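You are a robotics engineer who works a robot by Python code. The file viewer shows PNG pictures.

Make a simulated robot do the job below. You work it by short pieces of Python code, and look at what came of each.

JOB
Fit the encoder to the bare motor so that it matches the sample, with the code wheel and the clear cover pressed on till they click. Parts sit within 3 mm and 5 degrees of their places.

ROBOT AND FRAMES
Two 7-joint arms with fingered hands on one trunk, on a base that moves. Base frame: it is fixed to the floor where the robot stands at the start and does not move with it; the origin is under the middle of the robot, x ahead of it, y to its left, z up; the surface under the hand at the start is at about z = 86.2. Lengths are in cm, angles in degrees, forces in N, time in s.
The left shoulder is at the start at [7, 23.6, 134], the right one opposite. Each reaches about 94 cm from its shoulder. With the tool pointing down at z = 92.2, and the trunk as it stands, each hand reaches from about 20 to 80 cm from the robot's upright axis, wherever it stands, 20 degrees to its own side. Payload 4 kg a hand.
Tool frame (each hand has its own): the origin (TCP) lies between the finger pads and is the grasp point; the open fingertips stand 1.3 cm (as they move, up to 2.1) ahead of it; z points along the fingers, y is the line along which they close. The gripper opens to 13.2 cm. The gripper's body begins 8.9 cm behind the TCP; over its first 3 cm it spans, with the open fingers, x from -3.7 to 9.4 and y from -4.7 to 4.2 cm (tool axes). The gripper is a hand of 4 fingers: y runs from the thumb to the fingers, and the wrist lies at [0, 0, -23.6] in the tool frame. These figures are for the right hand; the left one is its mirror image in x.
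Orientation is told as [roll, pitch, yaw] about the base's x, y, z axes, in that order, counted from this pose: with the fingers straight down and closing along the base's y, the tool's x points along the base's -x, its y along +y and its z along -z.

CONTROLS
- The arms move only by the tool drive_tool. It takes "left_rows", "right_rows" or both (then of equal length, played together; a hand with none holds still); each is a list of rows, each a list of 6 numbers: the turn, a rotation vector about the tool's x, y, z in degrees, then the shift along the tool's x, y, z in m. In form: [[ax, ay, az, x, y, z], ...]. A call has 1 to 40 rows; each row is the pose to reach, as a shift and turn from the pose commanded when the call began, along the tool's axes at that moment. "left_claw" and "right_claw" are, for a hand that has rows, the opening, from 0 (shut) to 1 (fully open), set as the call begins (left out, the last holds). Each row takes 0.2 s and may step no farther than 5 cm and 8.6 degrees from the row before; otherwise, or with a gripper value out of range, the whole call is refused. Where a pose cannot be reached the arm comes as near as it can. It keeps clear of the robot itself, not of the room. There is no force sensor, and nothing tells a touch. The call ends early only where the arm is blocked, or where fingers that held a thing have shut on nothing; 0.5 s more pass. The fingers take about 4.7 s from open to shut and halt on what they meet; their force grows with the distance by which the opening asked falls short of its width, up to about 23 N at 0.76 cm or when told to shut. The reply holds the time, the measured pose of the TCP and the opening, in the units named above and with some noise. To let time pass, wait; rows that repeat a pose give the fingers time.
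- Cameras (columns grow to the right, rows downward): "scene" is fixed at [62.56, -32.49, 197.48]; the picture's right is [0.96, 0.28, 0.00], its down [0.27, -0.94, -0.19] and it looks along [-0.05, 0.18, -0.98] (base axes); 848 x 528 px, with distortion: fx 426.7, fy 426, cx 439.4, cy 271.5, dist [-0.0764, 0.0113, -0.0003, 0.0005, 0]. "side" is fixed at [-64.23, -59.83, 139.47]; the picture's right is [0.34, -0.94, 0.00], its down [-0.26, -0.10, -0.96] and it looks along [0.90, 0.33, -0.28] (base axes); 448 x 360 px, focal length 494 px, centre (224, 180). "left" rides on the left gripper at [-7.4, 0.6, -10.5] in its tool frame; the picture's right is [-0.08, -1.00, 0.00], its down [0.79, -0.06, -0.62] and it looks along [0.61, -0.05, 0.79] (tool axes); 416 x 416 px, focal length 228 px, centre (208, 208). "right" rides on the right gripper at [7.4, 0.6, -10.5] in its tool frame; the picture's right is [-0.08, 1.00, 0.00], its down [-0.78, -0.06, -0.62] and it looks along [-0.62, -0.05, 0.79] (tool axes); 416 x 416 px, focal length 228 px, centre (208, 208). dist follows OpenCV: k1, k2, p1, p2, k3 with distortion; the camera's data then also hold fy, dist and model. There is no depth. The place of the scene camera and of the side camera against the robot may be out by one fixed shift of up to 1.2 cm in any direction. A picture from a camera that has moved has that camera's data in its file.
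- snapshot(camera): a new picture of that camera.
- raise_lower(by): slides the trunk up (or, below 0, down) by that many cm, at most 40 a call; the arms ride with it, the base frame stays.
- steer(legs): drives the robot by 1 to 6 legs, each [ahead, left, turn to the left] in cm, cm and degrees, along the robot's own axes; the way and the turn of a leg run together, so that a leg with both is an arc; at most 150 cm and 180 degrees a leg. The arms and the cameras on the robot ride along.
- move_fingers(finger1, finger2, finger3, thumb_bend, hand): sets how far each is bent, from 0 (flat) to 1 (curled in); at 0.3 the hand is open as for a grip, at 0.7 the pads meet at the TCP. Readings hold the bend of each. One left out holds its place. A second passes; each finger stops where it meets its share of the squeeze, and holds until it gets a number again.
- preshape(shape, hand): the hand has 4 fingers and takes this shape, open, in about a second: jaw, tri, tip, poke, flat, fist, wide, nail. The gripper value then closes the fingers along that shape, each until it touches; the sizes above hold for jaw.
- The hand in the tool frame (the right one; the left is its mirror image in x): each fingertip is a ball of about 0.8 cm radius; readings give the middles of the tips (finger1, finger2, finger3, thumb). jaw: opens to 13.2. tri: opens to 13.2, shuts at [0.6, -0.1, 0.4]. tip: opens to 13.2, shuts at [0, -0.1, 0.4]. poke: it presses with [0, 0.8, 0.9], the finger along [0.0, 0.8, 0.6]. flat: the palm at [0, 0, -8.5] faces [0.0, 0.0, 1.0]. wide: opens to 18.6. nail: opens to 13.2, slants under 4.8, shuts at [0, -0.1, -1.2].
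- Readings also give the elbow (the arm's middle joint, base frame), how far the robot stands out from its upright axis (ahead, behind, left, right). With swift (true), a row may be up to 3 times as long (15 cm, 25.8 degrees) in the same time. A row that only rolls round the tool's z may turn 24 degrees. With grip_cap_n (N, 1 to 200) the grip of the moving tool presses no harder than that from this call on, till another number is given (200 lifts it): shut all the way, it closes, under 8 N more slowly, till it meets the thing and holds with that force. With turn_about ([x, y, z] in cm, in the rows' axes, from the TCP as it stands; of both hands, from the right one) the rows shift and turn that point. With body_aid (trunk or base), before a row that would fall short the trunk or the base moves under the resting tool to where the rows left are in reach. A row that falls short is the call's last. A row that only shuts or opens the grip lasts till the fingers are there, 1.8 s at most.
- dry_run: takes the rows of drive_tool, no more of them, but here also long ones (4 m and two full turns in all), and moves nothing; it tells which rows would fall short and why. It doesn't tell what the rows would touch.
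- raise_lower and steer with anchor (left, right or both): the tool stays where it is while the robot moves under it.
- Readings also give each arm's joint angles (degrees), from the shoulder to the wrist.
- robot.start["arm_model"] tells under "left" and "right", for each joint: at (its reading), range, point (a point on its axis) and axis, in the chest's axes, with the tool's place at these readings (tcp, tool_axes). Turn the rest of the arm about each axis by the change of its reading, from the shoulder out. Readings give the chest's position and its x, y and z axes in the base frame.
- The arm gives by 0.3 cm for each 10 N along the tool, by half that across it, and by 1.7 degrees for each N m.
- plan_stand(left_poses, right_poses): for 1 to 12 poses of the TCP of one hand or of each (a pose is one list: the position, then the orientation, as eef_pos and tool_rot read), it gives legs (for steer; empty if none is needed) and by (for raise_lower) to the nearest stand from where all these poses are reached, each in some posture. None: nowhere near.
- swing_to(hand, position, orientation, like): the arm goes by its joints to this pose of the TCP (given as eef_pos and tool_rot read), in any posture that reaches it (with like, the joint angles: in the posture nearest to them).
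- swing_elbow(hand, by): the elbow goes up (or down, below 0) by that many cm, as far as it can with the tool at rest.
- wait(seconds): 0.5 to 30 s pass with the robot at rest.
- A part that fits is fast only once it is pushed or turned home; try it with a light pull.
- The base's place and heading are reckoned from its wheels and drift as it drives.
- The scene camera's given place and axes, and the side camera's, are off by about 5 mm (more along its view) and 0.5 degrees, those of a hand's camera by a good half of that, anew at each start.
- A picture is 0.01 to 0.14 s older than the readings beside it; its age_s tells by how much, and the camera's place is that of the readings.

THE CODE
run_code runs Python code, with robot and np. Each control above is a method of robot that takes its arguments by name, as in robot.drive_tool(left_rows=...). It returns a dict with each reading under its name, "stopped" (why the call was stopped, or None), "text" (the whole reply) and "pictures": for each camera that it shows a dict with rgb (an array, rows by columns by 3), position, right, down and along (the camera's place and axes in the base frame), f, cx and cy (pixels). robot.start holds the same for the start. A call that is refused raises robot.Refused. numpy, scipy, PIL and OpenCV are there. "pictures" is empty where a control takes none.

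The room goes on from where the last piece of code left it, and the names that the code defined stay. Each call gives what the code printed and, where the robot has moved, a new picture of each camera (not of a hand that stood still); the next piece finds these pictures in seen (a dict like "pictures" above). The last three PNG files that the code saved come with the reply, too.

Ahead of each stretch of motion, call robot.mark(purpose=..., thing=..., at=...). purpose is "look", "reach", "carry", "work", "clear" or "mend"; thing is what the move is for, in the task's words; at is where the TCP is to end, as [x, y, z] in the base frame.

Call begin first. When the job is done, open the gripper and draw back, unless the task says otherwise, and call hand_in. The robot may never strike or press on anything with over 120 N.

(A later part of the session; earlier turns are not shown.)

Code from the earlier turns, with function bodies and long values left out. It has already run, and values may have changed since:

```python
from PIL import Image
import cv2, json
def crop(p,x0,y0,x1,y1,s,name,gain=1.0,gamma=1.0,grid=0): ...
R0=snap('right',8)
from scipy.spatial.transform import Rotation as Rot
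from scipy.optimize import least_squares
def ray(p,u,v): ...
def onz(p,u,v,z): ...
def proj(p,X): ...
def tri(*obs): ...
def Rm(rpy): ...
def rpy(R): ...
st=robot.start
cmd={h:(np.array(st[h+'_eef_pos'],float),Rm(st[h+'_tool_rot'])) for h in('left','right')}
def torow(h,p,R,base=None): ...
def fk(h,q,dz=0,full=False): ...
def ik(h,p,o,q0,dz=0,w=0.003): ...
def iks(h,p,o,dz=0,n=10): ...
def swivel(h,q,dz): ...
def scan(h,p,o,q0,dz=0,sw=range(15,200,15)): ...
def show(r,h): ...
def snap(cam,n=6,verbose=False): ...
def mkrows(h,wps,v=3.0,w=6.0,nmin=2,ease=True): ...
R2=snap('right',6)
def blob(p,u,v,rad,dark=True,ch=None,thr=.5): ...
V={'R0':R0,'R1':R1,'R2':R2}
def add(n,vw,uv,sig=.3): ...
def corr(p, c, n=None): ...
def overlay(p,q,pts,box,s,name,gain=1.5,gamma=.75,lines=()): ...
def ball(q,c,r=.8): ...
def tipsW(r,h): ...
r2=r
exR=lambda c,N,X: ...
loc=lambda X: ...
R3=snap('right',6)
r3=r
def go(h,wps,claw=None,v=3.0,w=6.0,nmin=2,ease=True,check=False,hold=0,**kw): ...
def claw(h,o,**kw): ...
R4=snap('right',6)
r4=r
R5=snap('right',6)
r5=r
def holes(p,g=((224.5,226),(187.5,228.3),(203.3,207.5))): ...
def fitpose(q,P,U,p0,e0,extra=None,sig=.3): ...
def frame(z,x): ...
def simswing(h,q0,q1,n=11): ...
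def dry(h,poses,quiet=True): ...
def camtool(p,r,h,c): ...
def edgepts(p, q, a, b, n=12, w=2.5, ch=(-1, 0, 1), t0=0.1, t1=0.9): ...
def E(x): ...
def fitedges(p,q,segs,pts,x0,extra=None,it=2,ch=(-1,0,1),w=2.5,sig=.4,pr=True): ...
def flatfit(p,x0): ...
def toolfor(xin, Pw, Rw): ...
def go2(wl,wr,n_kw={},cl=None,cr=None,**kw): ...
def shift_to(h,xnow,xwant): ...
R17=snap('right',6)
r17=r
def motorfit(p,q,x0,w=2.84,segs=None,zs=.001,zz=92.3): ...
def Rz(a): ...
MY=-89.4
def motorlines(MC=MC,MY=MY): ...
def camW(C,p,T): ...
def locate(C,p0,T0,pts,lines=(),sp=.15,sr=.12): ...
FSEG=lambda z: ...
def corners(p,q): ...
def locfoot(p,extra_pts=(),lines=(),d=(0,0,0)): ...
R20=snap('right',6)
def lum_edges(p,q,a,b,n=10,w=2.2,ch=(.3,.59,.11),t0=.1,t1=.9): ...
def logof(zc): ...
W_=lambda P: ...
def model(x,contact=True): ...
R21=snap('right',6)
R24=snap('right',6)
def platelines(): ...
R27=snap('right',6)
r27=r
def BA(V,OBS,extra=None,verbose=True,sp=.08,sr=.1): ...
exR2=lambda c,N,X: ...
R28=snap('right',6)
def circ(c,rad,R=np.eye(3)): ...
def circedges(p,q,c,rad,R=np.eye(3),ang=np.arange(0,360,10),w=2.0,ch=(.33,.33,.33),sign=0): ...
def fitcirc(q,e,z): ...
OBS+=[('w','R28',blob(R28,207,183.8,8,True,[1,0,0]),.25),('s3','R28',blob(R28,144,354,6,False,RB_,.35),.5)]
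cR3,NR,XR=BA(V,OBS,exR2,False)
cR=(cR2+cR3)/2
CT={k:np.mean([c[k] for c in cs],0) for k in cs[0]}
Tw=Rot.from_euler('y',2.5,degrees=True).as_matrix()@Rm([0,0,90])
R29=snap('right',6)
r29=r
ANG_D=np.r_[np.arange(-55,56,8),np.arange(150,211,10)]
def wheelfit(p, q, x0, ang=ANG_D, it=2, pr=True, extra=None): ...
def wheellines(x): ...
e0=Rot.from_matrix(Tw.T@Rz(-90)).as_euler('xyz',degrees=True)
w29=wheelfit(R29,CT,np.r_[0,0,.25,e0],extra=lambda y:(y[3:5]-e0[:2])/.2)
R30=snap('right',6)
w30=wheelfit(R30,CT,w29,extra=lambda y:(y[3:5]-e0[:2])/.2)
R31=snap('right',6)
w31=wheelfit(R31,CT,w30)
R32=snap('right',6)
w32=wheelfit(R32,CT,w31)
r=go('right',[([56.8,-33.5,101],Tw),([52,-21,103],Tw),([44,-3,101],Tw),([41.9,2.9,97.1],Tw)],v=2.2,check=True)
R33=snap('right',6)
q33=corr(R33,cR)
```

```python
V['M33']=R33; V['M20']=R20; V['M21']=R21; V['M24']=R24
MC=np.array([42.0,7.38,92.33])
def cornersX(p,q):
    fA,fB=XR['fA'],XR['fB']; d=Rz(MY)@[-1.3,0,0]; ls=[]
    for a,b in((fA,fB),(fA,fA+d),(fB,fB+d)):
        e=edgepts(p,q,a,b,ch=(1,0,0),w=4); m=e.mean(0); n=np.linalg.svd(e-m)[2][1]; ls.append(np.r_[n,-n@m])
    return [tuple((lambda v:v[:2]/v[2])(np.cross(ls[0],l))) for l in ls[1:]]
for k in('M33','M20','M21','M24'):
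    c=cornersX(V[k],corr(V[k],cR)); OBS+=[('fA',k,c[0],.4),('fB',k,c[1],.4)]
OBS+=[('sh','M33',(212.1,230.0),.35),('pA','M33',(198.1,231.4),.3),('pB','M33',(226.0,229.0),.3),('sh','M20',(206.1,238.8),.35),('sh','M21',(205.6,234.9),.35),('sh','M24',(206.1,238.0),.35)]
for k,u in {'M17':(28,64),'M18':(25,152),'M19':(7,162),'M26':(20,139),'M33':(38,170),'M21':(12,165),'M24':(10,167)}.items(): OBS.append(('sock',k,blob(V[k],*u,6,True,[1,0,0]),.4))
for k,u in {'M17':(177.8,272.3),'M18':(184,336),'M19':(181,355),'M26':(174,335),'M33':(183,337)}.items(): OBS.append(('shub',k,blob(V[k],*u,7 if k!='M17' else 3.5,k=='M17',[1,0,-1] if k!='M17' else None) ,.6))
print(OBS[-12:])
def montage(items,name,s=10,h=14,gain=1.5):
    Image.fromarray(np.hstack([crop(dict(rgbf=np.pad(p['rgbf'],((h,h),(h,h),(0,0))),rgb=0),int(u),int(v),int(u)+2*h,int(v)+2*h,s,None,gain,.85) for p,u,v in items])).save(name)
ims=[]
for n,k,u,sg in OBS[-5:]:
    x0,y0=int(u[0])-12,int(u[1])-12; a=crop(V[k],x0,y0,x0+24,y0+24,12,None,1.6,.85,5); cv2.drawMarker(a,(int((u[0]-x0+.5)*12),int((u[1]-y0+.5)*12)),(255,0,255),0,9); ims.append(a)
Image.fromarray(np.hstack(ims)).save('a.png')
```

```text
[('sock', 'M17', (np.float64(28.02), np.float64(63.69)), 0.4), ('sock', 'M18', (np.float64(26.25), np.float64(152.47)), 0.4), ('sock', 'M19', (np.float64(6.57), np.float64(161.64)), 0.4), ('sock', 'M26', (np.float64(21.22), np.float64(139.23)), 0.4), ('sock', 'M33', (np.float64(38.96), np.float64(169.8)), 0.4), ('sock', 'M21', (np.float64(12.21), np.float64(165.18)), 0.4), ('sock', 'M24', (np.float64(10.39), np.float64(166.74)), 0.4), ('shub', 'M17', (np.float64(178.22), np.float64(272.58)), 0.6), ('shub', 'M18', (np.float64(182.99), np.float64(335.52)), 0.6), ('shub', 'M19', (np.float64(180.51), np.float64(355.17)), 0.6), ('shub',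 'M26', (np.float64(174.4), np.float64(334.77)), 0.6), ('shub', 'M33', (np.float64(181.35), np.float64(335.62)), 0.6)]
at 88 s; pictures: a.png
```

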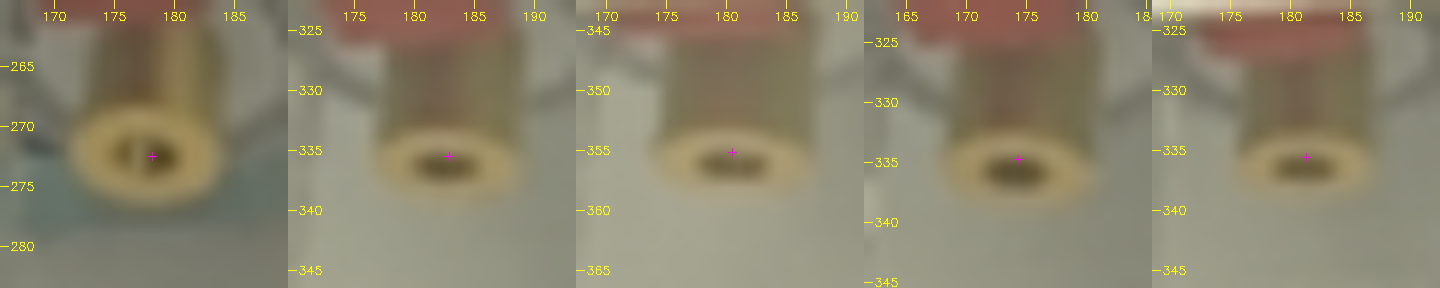

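```python
OBS=[o for o in OBS if o[0]!='shub']+[('shub','M17',(177.7,272.4),.3)]+[('shub',k,blob(V[k],*u,4,True,[1,1,0]),.3) for k,u in {'M18':(182.7,336.3),'M19':(180.5,356.2),'M26':(174.2,335.8),'M33':(181.3,336.5)}.items()]
cR,NR,XR=BA(V,OBS,exR2,False)
for k in('fA','fB','sh','pA','pB','sock','shub','w'): print(k,XR[k])
for k in NR:
    if k[0]=='M': print(k,NR[k],{o[0]:(proj(corr(V[k],cR,NR[k]),XR[o[0]])[0]-o[2]).round(1).tolist() for o in OBS if o[1]==k})
cs=[camtool(p,rr,'right',cR) for p,rr in [(R0,st),(R2,r2),(R3,r3),(R4,r4),(R5,r5),(R17,r17),(R27,r27)]]
CT={k:np.mean([c[k] for c in cs],0) for k in cs[0]}; print(CT['position'])
def tool_of(q,C=None):
    C=C or CT; T=np.array([q['right'],q['down'],q['along']]).T@np.array([C['right'],C['down'],C['along']]); return q['position']-T@C['position'],T
p28,T28=tool_of(corr(R28,cR,NR['R28'])); print('hub in tool at R28',T28.T@(XR['w']-p28))
p33,T33=tool_of(corr(R33,cR,NR['M33'])); print('true-cmd',p33-cmd['right'][0],rpy(T33))
# tool height at the grip, from the box screw and the hub seen in R29
p29,T29=locate(CT,np.array(r29['right_eef_pos']),Rm(r29['right_tool_rot']),[(XR['w'],(206.33,198.6))],sp=.08); print('hub in tool at R29',T29.T@(XR['w']-p29))
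w33=wheelfit(R33,CT,w32)
```

```text
cost 26.8 n 120 mount [ 0.08 -0.3   0.29 -0.04 -0.05 -0.11] +- [0.1  0.08 0.12 0.12 0.2  0.21]
fA [45.17  2.96 86.68]
fB [38.84  2.88 86.68]
sh [41.97  7.41 94.74]
pA [43.15  9.   93.12]
pB [40.75  8.96 93.12]
sock [55.97  3.69 89.72]
shub [46.93 24.89 94.58]
w [ 57.17 -34.43  87.79]
M17 [-0.03  0.1   0.04  0.03  0.02 -0.  ] {'fA': [0.1, 0.1], 'fB': [0.1, -0.1], 'sh': [0.1, 0.0], 'pA': [-0.4, -0.0], 'pB': [0.1, 0.1], 'sock': [0.1, 0.1], 'shub': [-0.0, 0.0]}
M18 [-0.13 -0.04  0.    0.02  0.01  0.06] {'fA': [-0.0, -0.0], 'fB': [-0.1, -0.1], 'sock': [0.1, -0.1], 'shub': [0.2, 0.1]}
M19 [ 0.07 -0.    0.05 -0.03 -0.03 -0.03] {'fA': [-0.1, 0.0], 'fB': [0.1, -0.0], 'sh': [0.1, 0.0], 'sock': [-0.1, 0.1], 'shub': [-0.1, -0.1]}
M20 [-0.03  0.05 -0.01  0.01  0.    0.  ] {'fA': [0.2, -0.0], 'fB': [-0.2, 0.0], 'sh': [0.0, 0.0]}
M21 [ 0.04 -0.05 -0.04  0.01  0.01  0.01] {'fA': [0.0, -0.0], 'fB': [0.1, 0.0], 'sh': [-0.1, -0.1], 'sock': [-0.0, 0.1]}
M24 [-0.09 -0.02 -0.   -0.    0.03 -0.03] {'fA': [-0.1, -0.1], 'fB': [0.2, 0.1], 'sh': [-0.0, 0.0], 'sock': [0.0, -0.1]}
M26 [ 0.09 -0.01 -0.03 -0.18 -0.03 -0.05] {'fA': [-0.1, -0.0], 'fB': [0.0, 0.1], 'sh': [0.2, -0.0], 'pA': [-0.2, 0.2], 'pB': [0.2, 0.1], 'sock': [-0.3, 0.0], 'shub': [-0.1, -0.6]}
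M33 [ 0.07 -0.02 -0.01  0.13 -0.02  0.04] {'fA': [-0.0, 0.1], 'fB': [-0.3, 0.1], 'sh': [-0.3, 0.1], 'pA': [0.1, -0.1], 'pB': [0.1, -0.3], 'sock': [0.2, -0.1], 'shub': [0.1, 0.5]}
[  7.49   0.66 -10.15]
hub in tool at R28 [-0.02  0.05  1.79]
true-cmd [ 0.23  0.01 -0.04] [ 2.27 -0.32 90.22]
d [ 0.02 -0.01 -0.   -0.   -0.   -0.  ] res [-0.03 -0.01]
hub in tool at R29 [-0.01  0.01  0.25]
wheel [   0.15    0.07    0.08 -178.87   -0.16   -0.  ] +- [0.03 0.01 0.04 0.81 0.31] cost 6.9 top px [207.15 197.99] disc px [206.8  186.53]
at 88 s; pictures: none, as the robot has not moved
```

```python
win=np.array([.04,.06,.22,-178.4,.2,0]); wb=win[:3]+E(win)@[0,0,-1.6]; SH=XR['sh'].copy()
Tw2=Rot.from_euler('y',1.8,degrees=True).as_matrix()@Rm([0,0,90])
off=p33-cmd['right'][0]
r=go('right',[(SH+[0,0,.4]-Tw2@wb-off,Tw2)],v=1.2)
def locM(p,r,use=('fA','fB','sock','shub'),pr=True):
    p0,T0=np.array(r['right_eef_pos']),Rm(r['right_tool_rot']); q=camW(CT,p0,T0); pts=list(zip((XR['fA'],XR['fB']),cornersX(p,q)))
    for n,rad,ch in(('sock',6,[1,0,0]),('shub',4,[1,1,0])):
        u=proj(q,XR[n])[0]
        if n in use and u[0]>5: pts.append((XR[n],blob(p,*u,rad,True,ch)))
    pT,TT=locate(CT,p0,T0,pts,sp=.08,sr=.1); print('true',pT,rpy(TT),'true-cmd',pT-cmd['right'][0]); return pT,TT
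R34=snap('right',6); pT,TT=locM(R34,r); print('bore bottom - tip',pT+TT@wb-SH,'axis',np.degrees((TT@E(win))[:2,2]),blob(R34,207.2,198,8,True,[1,0,0]))
q=camW(CT,pT,TT); MC=np.array([41.97,7.39,92.33])
overlay(R34,q,[XR[k] for k in('fA','fB','sh','pA','pB')],(150,90,260,220),9,'a.png',1.6,.85,motorlines(MC)[:1]+platelines())
D2=snap('side',8); crop(D2,105,192,140,225,28,'c.png',1.3,.8,5)
```

```text
cmd [41.81  7.45 96.99] [ 1.8  0.  90. ] 6 rows
t 89.4 stopped None | [41.9, 7.47, 97.0] [2.0, -0.2, 90.2] open 0.98 
 q [99.5, -2.4, -110.7, 97.4, -67.4, 8.4, 9.3] tips [[2.27, 7.72, 0.42], [0.04, 1.28, 0.52], [-2.21, 8.74, 0.02], [0.03, -1.48, 0.4]] chest [0.45, 0.16, 134.05]
{"right joints allow a turn about the tool's z of": [170.0, -200.0]}
d [ 0.14 -0.07  0.21  0.11 -0.11  0.1 ] res [ 0.18 -0.39 -0.72 -0.1   0.37  0.95]
true [42.04  7.4  97.21] [ 1.89 -0.31 90.3 ] true-cmd [ 0.23 -0.05  0.22]
bore bottom - tip [-0.   -0.05  0.66] axis [ 0.29 -0.1 ] (np.float64(207.14), np.float64(197.89))
at 89 s; pictures: scene, right, side, a.png, c.png
```

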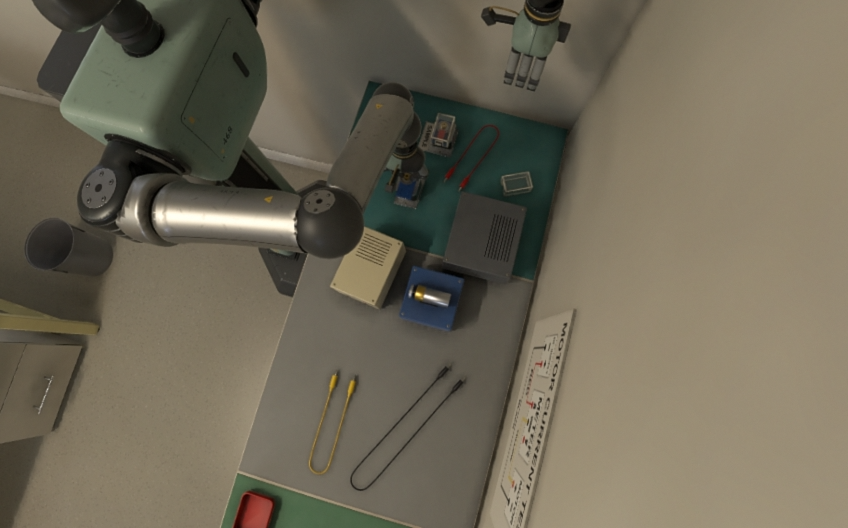

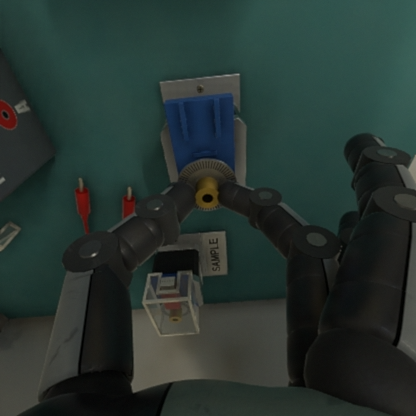

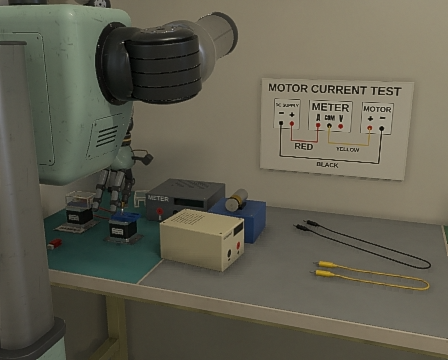

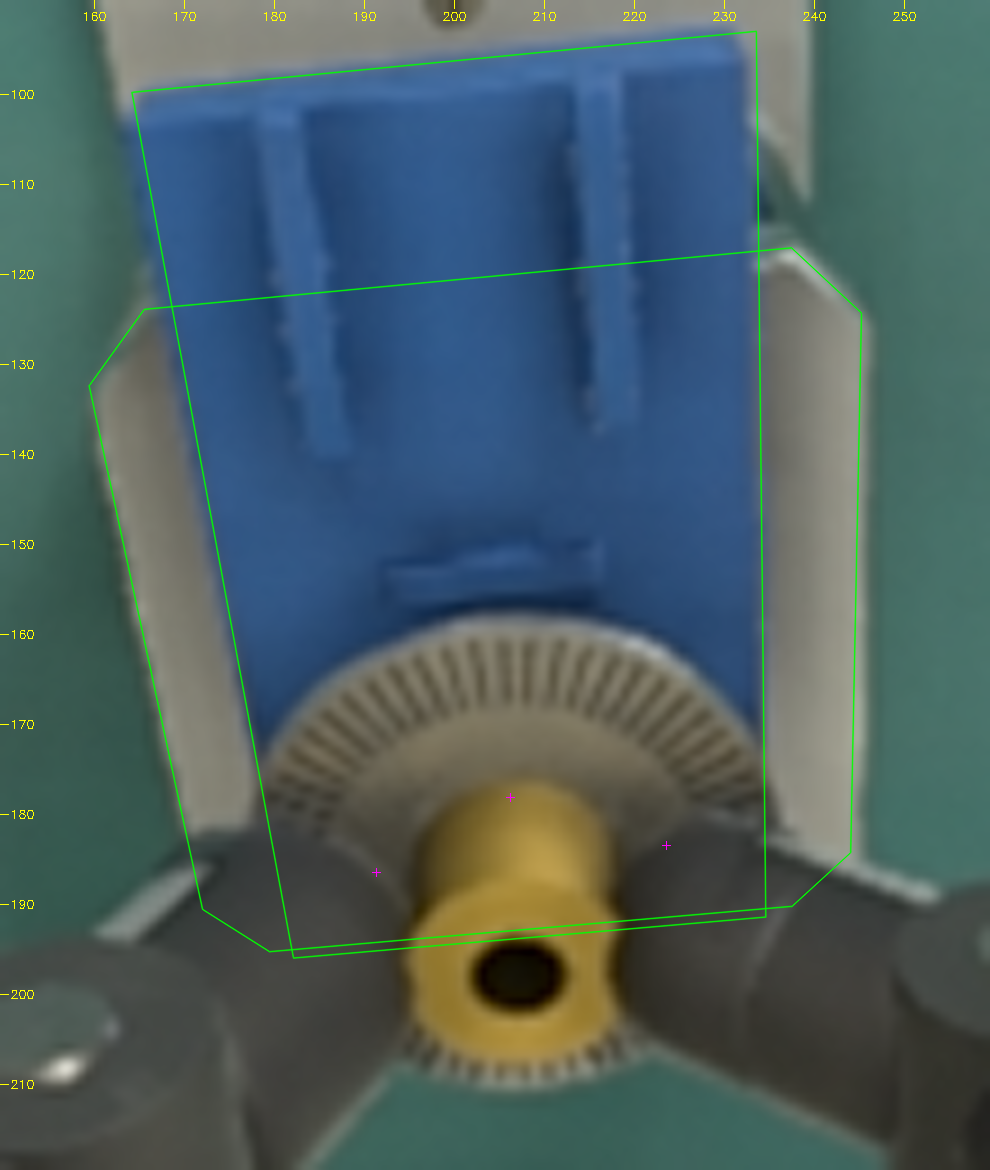

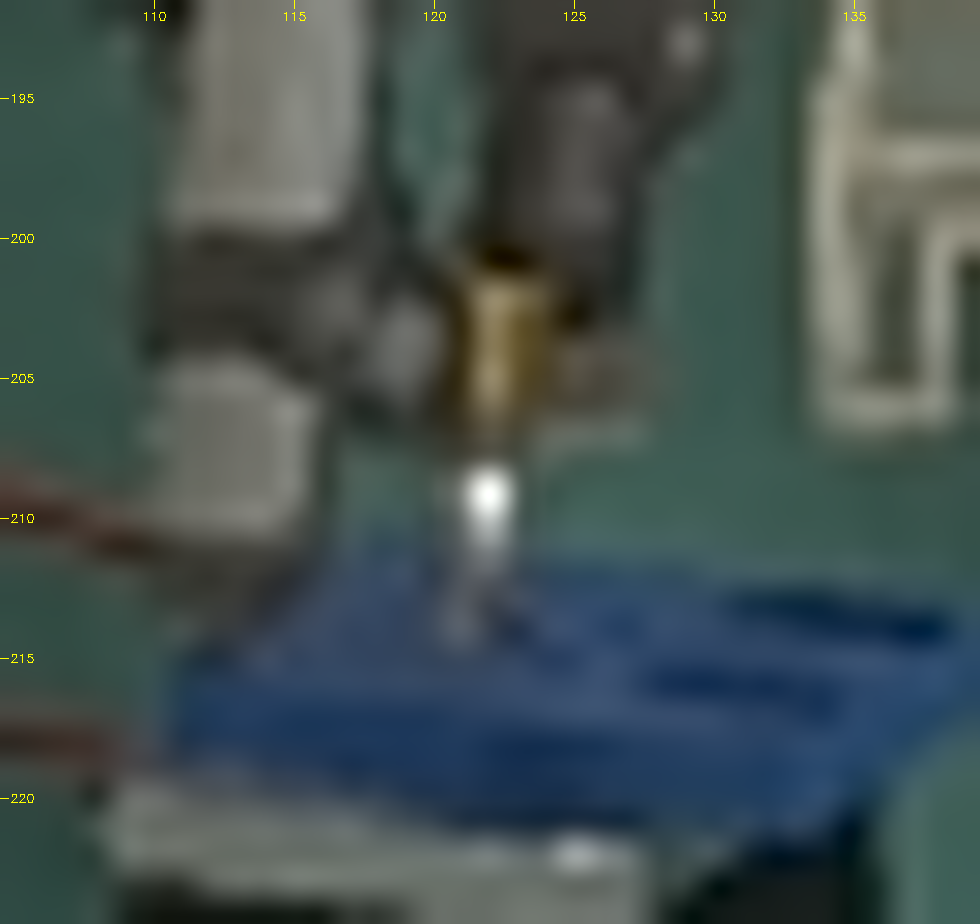

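```python
r34=r; V['M34']=R34; q=corr(R34,cR); u=proj(q,XR['shub'])[0]; print(u,blob(R34,*u,4,True,[1,1,0]),proj(q,XR['sock']),blob(R34,5,115,5,True,[1,0,0]))
def isect(p,q,s1,s2,ch,w=3):
    ls=[]
    for s in(s1,s2):
        e=edgepts(p,q,*s,ch=ch,w=w); m=e.mean(0); A,Bb=proj(q,np.array(s)); d=(Bb-A)/np.linalg.norm(Bb-A); n=np.array([-d[1],d[0]]); ls.append(np.r_[n,-np.median(e@n)])
    v=np.cross(*ls); return tuple(v[:2]/v[2])
Wm=lambda P:np.array(P,float)@Rz(MY).T+MC
crop(R34,140,235,230,345,10,'a.png',1.6,.85,5)
crop(R34,60,165,150,225,10,'b.png',1.6,.85,5)
```

```text
[173.34 317.08] (np.float64(174.42), np.float64(317.38)) [[  2.69 113.32]] (np.float64(4.89), np.float64(114.39))
at 89 s; pictures: a.png, b.png
```

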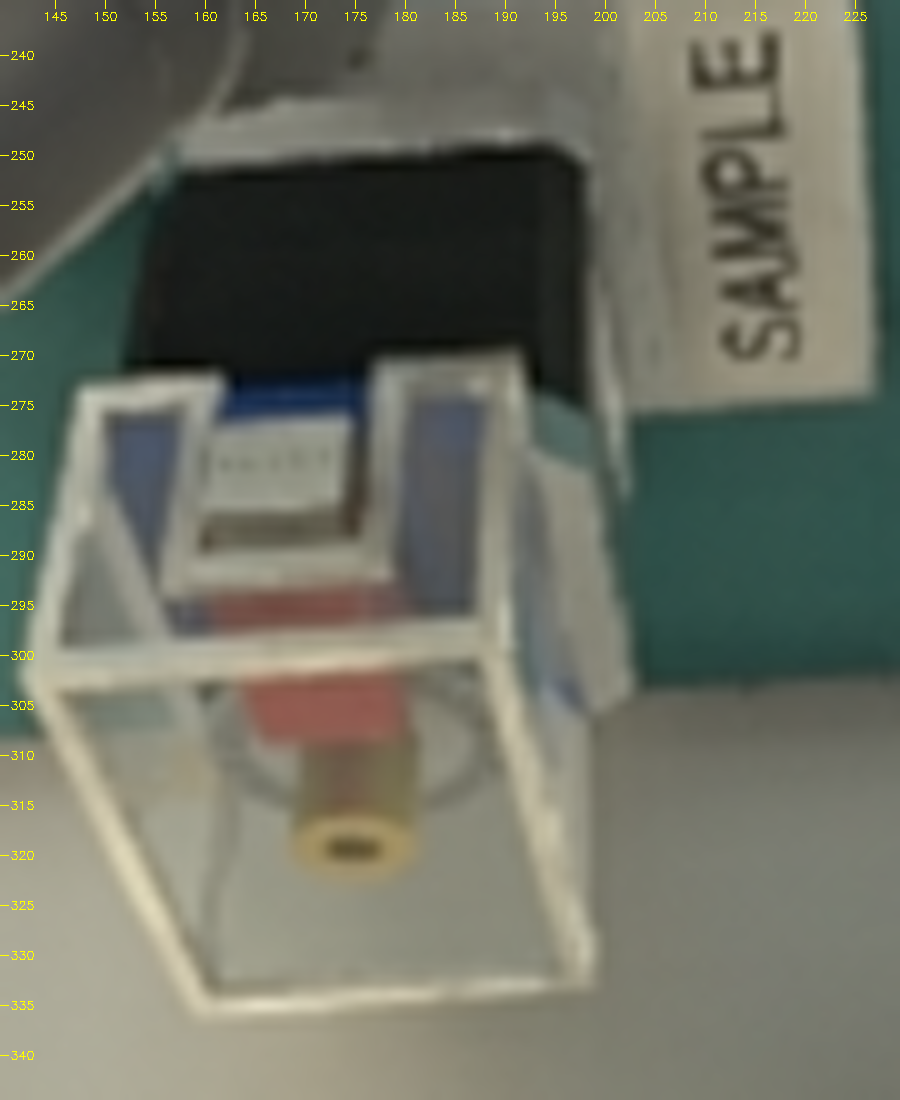

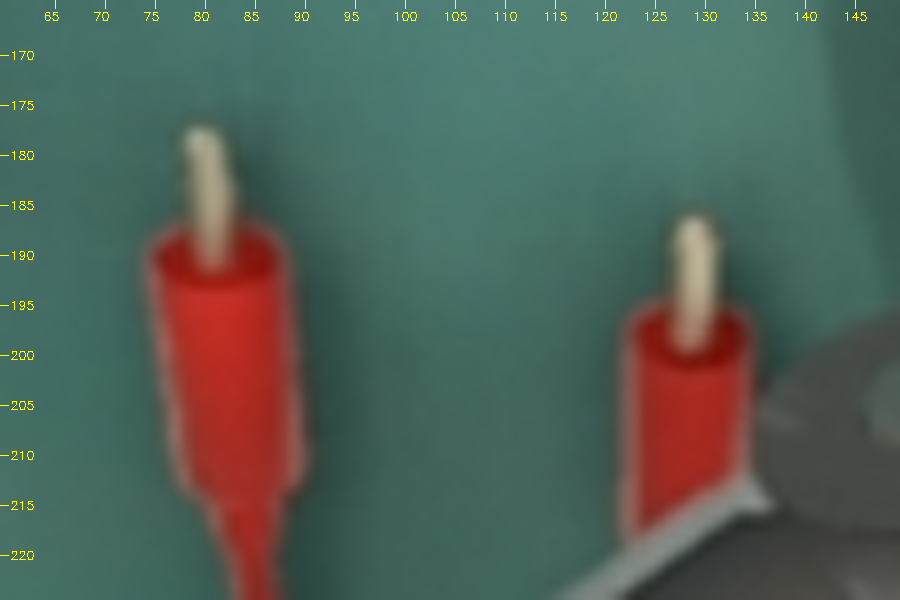

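```python
c=cornersX(R34,q)
OBS+=[('fA','M34',c[0],.4),('fB','M34',c[1],.4),('shub','M34',blob(R34,174.8,319.3,4,True,[1,1,0]),.3),('sock','M34',(4.6,114.4),.5)]
cRb,NR,XR=BA(V,OBS,exR2,False); cR=cRb
cs=[camtool(p,rr,'right',cR) for p,rr in [(R0,st),(R2,r2),(R3,r3),(R4,r4),(R5,r5),(R17,r17),(R27,r27)]]
CT={k:np.mean([c[k] for c in cs],0) for k in cs[0]}; print(CT['position'],NR['M34'],XR['sh'],XR['shub'])
p28,T28=tool_of(corr(R28,cR,NR['R28'])); print('hub in tool at R28',T28.T@(XR['w']-p28))
o,d=ray(CT,207.15,197.9); win[:3]=o+d*(T28.T@(XR['w']-p28)-[0,0,1.56]-o)[2]/d[2]; wb=win[:3]+E(win)@[0,0,-1.6]; print(win)
SH=XR['sh'].copy(); pT,TT=tool_of(corr(R34,cR,NR['M34'])); print('bore bottom - tip',pT+TT@wb-SH,'true-cmd',pT-cmd['right'][0])
def sidecheck(p,q):
    out=[]
    for s,z,ch in(([[2.1,2.84],[-.8,2.84]],0,(.3,.6,.1)),([[2.1,-2.84],[-.8,-2.84]],0,(.3,.6,.1)),([[2.4,2],[-.8,2]],.8,(1,0,0)),([[2.4,-2],[-.8,-2]],.8,(1,0,0)),([[4.4,1.8],[4.4,-1.8]],0,(1,0,0))):
        e=edgepts(p,q,*Wm(np.c_[s,[z,z]]),ch=ch,w=3); P=(np.array([onz(q,*u,MC[2]+z) for u in e])-SH)@Rz(MY); out.append(np.median(P[:,0 if s[0][0]==4.4 else 1]))
    return np.array(out)
for k in('M26','M34'): print(k,sidecheck(V[k],corr(V[k],cR,NR[k])).round(3).tolist())
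```

```text
cost 28.4 n 128 mount [ 0.07 -0.3   0.28 -0.04 -0.04 -0.13] +- [0.1  0.08 0.12 0.12 0.2  0.21]
[  7.5    0.66 -10.17] [ 0.1  -0.06 -0.03 -0.02 -0.01 -0.01] [41.96  7.42 94.75] [46.91 24.9  94.59]
hub in tool at R28 [-0.02  0.04  1.79]
[   0.05    0.06    0.23 -178.4     0.2     0.  ]
bore bottom - tip [0.02 0.   0.31] true-cmd [ 0.24  0.02 -0.11]
M26 [2.806, -2.818, 2.014, -1.935, 4.356]
M34 [2.818, -2.816, 2.022, -1.934, 4.357]
at 89 s; pictures: none, as the robot has not moved
```

```python
def locM(p,r):
    p0,T0=np.array(r['right_eef_pos']),Rm(r['right_tool_rot']); q=camW(CT,p0,T0); pts=list(zip((XR['fA'],XR['fB']),cornersX(p,q)))
    u=proj(q,XR['shub'])[0]; u=blob(p,*u,8,False,[1,0,-1]); pts.append((XR['shub'],blob(p,u[0],u[1]+.8,4,True,[1,1,0])))
    u=proj(q,XR['sock'])[0]
    if u[0]>5: pts.append((XR['sock'],blob(p,*u,6,True,[1,0,0])))
    pT,TT=locate(CT,p0,T0,pts,sp=.08,sr=.1); print('true',pT,rpy(TT),'true-cmd',pT-cmd['right'][0]); return pT,TT
robot.mark(purpose='work',thing='code wheel',at=[41.8,7.45,95.3])
p0=cmd['right'][0]
r=go('right',[(p0+[-.02,0,-.6],Tw2)],v=.15,ease=False)
R35=snap('right',6); pT,TT=locM(R35,r); print('bore bottom - tip',pT+TT@wb-SH); w35=wheelfit(R35,CT,w33); w34=wheelfit(R34,CT,w33)
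crop(R35,160,140,255,220,10,'a.png',1.6,.85,10)
D2=snap('side',8); crop(D2,105,192,140,225,28,'c.png',1.3,.8,5)
```

```text
cmd [41.79  7.45 96.39] [ 1.8  0.  90. ] 5 rows
t 90.6 stopped None | [42.0, 7.5, 96.41] [1.9, -0.3, 90.2] open 0.98 
 q [99.8, -2.7, -112.1, 97.4, -65.9, 8.4, 9.6] tips [[2.27, 7.72, 0.42], [0.04, 1.28, 0.52], [-2.21, 8.74, 0.02], [0.03, -1.48, 0.4]] chest [0.55, 0.19, 133.98]
{"right joints allow a turn about the tool's z of": [170.0, -200.0]}
d [ 0.04 -0.04 -0.1  -0.07  0.    0.  ] res [-0.27  0.03  0.16  0.07  0.02 -0.39]
true [42.04  7.46 96.31] [ 1.9  -0.23 90.2 ] true-cmd [ 0.25  0.01 -0.09]
bore bottom - tip [ 0.01 -0.   -0.27]
wheel [   0.12    0.06    0.12 -178.55   -0.38   -0.  ] +- [0.02 0.01 0.03 0.83 0.31] cost 6.2 top px [207.17 197.96] disc px [206.72 186.63]
wheel [   0.19    0.07    0.02 -178.86   -0.12   -0.  ] +- [0.03 0.01 0.04 0.87 0.31] cost 7.1 top px [207.15 198.  ] disc px [206.8  186.48]
at 91 s; pictures: scene, right, side, a.png, c.png
```

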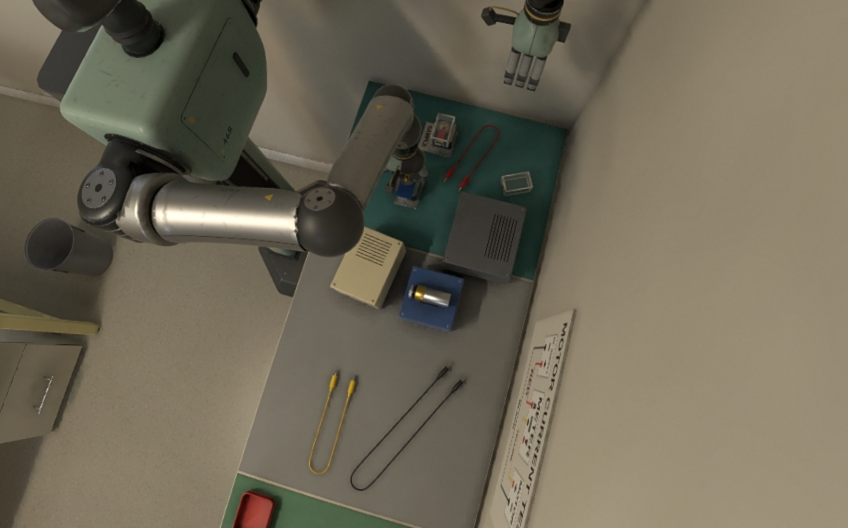

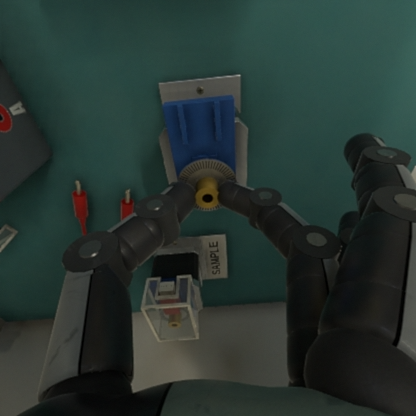

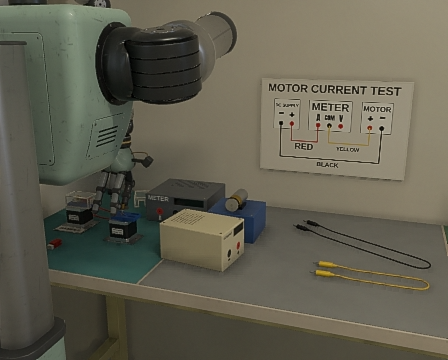

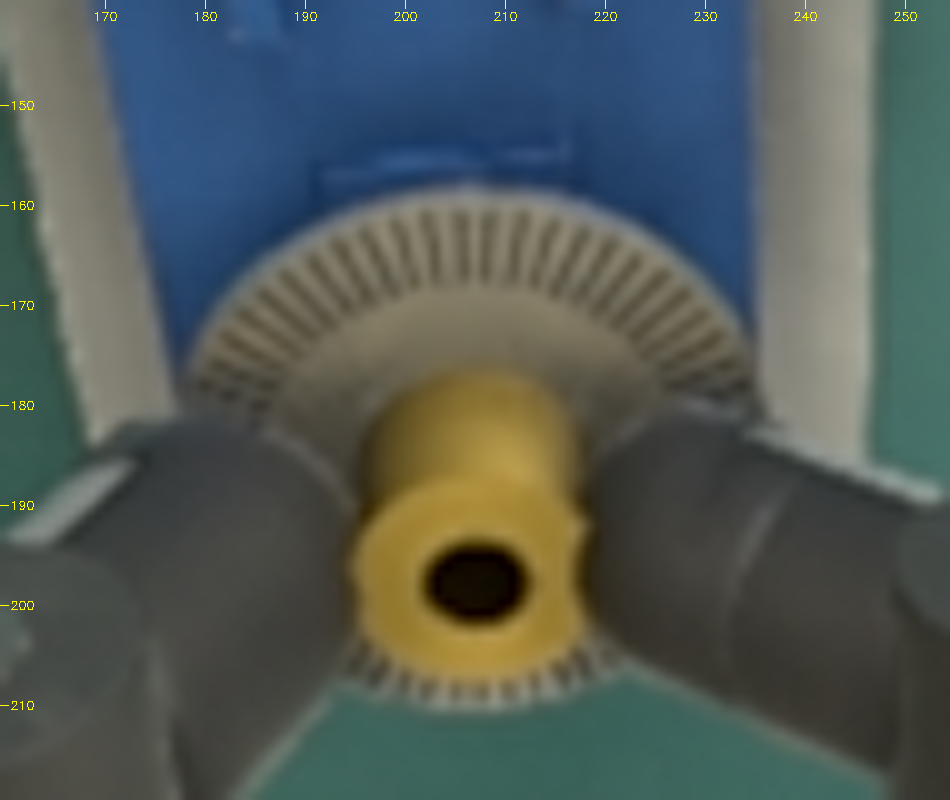

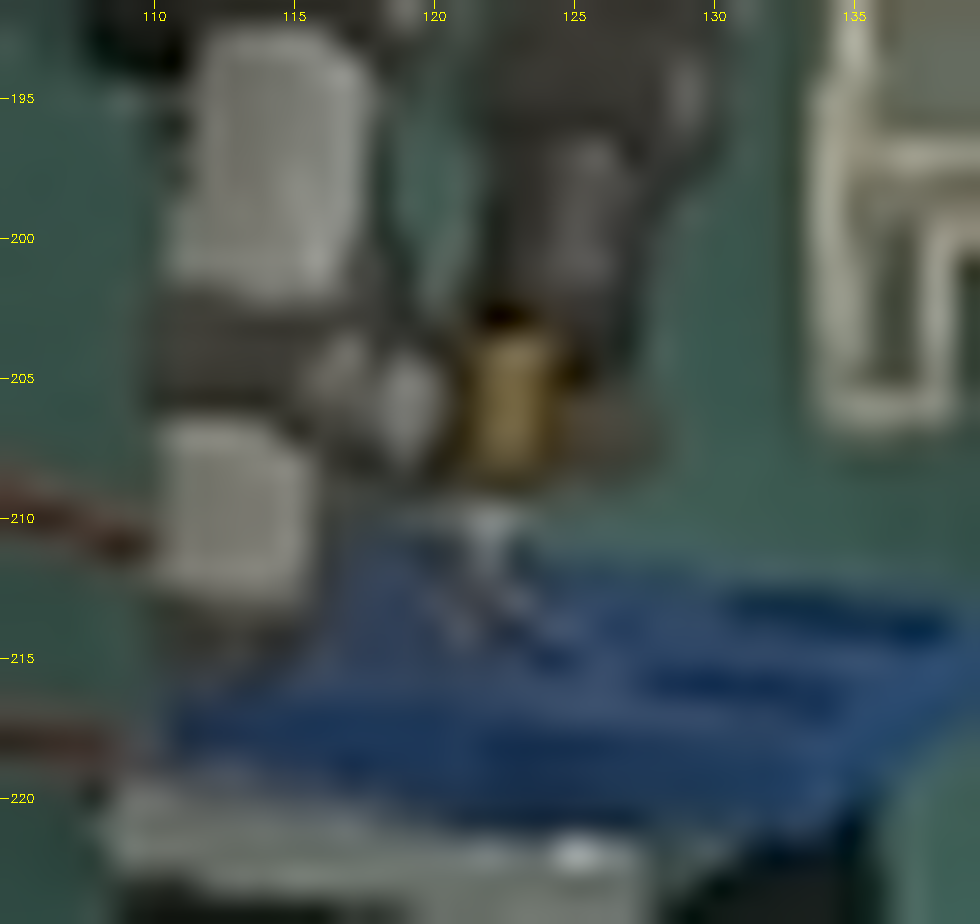

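```python
p0=cmd['right'][0]
r=go('right',[(p0+[0,.03,-.3],Tw2)],v=.15,ease=False)
R36=snap('right',6); pT,TT=locM(R36,r); print('bore bottom - tip',pT+TT@wb-SH); w36=wheelfit(R36,CT,w33)
crop(R36,160,140,255,220,10,'a.png',1.6,.85,10)
D2=snap('side',8); crop(D2,105,192,140,225,28,'c.png',1.3,.8,5)
```

```text
cmd [41.79  7.48 96.09] [ 1.8  0.  90. ] 3 rows
t 91.3 stopped None | [41.99, 7.6, 95.92] [2.0, -0.2, 90.2] open 0.98 
 q [99.3, -3.0, -112.4, 96.9, -65.7, 8.2, 9.4] tips [[2.27, 7.72, 0.42], [0.04, 1.28, 0.52], [-2.21, 8.74, 0.02], [0.03, -1.48, 0.4]] chest [0.55, 0.16, 133.98]
{"right joints allow a turn about the tool's z of": [170.0, -200.0]}
d [ 0.08 -0.07 -0.03 -0.04  0.01 -0.05] res [-0.23  0.04  0.25 -0.03 -0.26 -0.19]
true [42.07  7.53 95.89] [ 2.01 -0.16 90.15] true-cmd [ 0.28  0.04 -0.2 ]
bore bottom - tip [ 0.03  0.06 -0.68]
wheel [   0.13    0.06    0.1  -178.77   -0.34   -0.  ] +- [0.03 0.01 0.04 0.82 0.32] cost 7.0 top px [207.16 197.95] disc px [206.79 186.59]
at 91 s; pictures: scene, right, side, a.png, c.png
```

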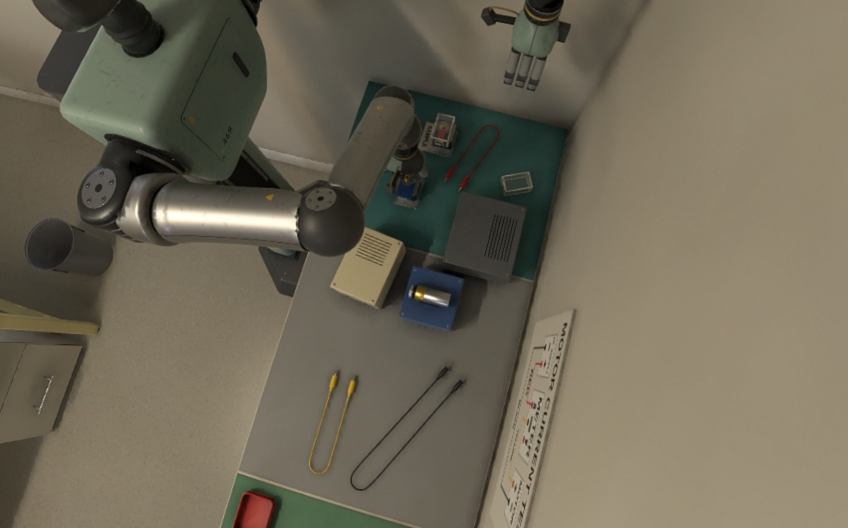

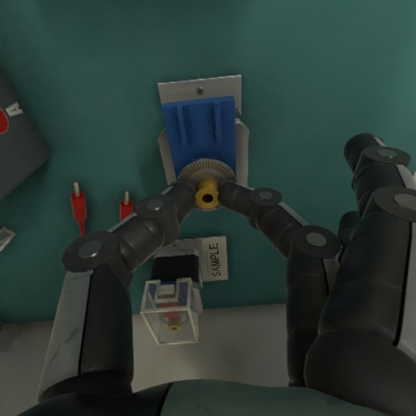

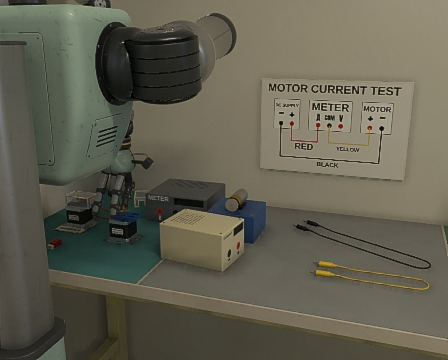

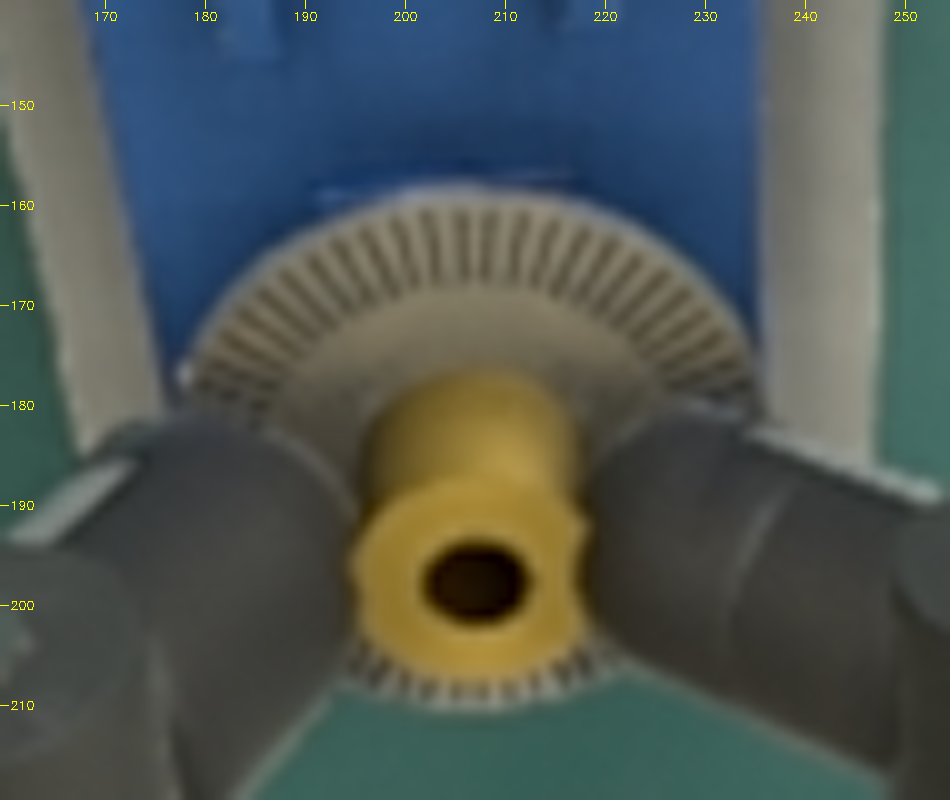

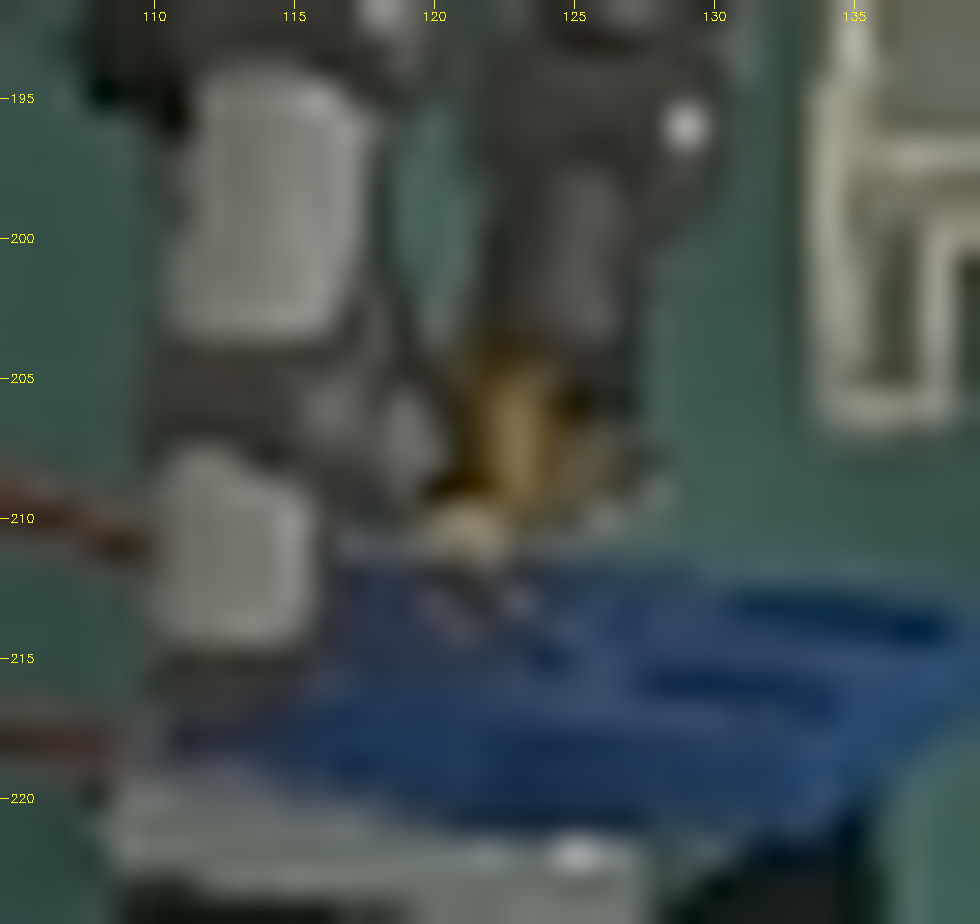

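```python
p0=cmd['right'][0]
r=go('right',[(p0+[-.02,-.02,-.65],Tw2)],v=.17,ease=False)
R37=snap('right',6); pT,TT=locM(R37,r); print('bore bottom - tip',pT+TT@wb-SH); w37=wheelfit(R37,CT,w33)
crop(R37,160,140,255,220,10,'a.png',1.6,.85,10)
```

```text
cmd [41.77  7.46 95.44] [ 1.8  0.  90. ] 4 rows
t 92.5 stopped None | [42.02, 7.66, 95.3] [2.0, -0.3, 90.2] open 0.98 
 q [98.7, -3.0, -112.8, 96.7, -65.3, 7.5, 9.2] tips [[2.27, 7.72, 0.42], [0.04, 1.28, 0.52], [-2.21, 8.74, 0.02], [0.03, -1.48, 0.4]] chest [0.56, 0.17, 133.98]
{"right joints allow a turn about the tool's z of": [170.0, -200.0]}
d [ 0.04 -0.17  0.01 -0.05  0.01 -0.03] res [-0.3  -0.05  0.32 -0.13 -0.16 -0.07]
true [42.06  7.49 95.31] [ 2.01 -0.25 90.17] true-cmd [ 0.29  0.03 -0.14]
bore bottom - tip [ 0.02  0.02 -1.27]
wheel [   0.13    0.06    0.11 -178.72   -0.2    -0.  ] +- [0.03 0.01 0.04 0.69 0.3 ] cost 5.6 top px [207.16 197.98] disc px [206.76 186.58]
at 92 s; pictures: scene, right, side, a.png
```

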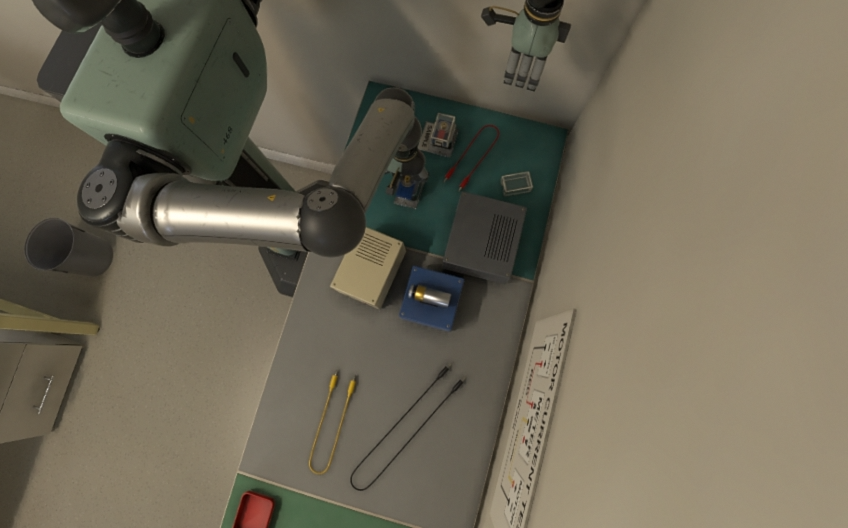

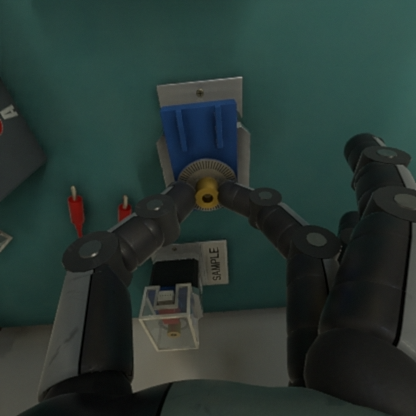

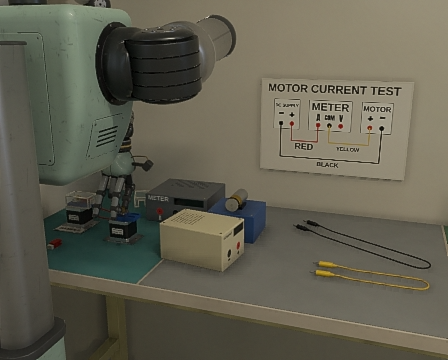

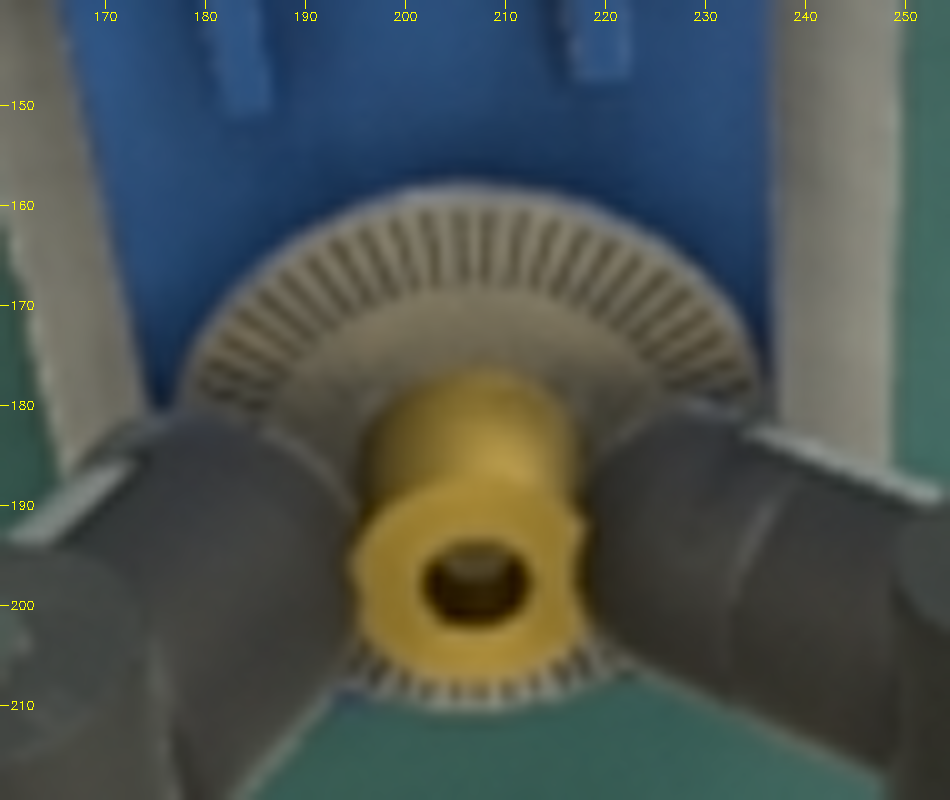

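```python
p0=cmd['right'][0]
r=go('right',[(p0+[0,0,-.45],Tw2)],v=.15,ease=False)
R38=snap('right',6); pT,TT=locM(R38,r); print('bore bottom - tip',pT+TT@wb-SH); w38=wheelfit(R38,CT,w33)
crop(R38,160,140,255,220,10,'a.png',1.6,.85,10)
```

```text
cmd [41.77  7.46 94.99] [ 1.8  0.  90. ] 4 rows
t 93.6 stopped None | [41.96, 7.53, 95.16] [1.6, 0.1, 89.9] open 0.99 
 q [98.6, -3.5, -113.0, 96.3, -65.5, 7.3, 9.3] tips [[2.27, 7.72, 0.42], [0.04, 1.28, 0.52], [-2.21, 8.74, 0.02], [0.03, -1.48, 0.4]] chest [0.58, 0.03, 133.98]
{"right joints allow a turn about the tool's z of": [170.0, -200.0]}
d [ 0.05  0.01 -0.01 -0.01 -0.03  0.08] res [-0.15  0.2  -0.11 -0.17  0.24 -0.02]
true [42.01  7.54 95.15] [ 1.57  0.11 89.98] true-cmd [0.24 0.08 0.16]
bore bottom - tip [-0.01  0.06 -1.42]
wheel [   0.09    0.05    0.13 -178.28    0.22   -0.  ] +- [0.03 0.01 0.04 0.84 0.31] cost 7.2 top px [206.95 198.38] disc px [206.41 186.88]
at 94 s; pictures: scene, side, a.png
```

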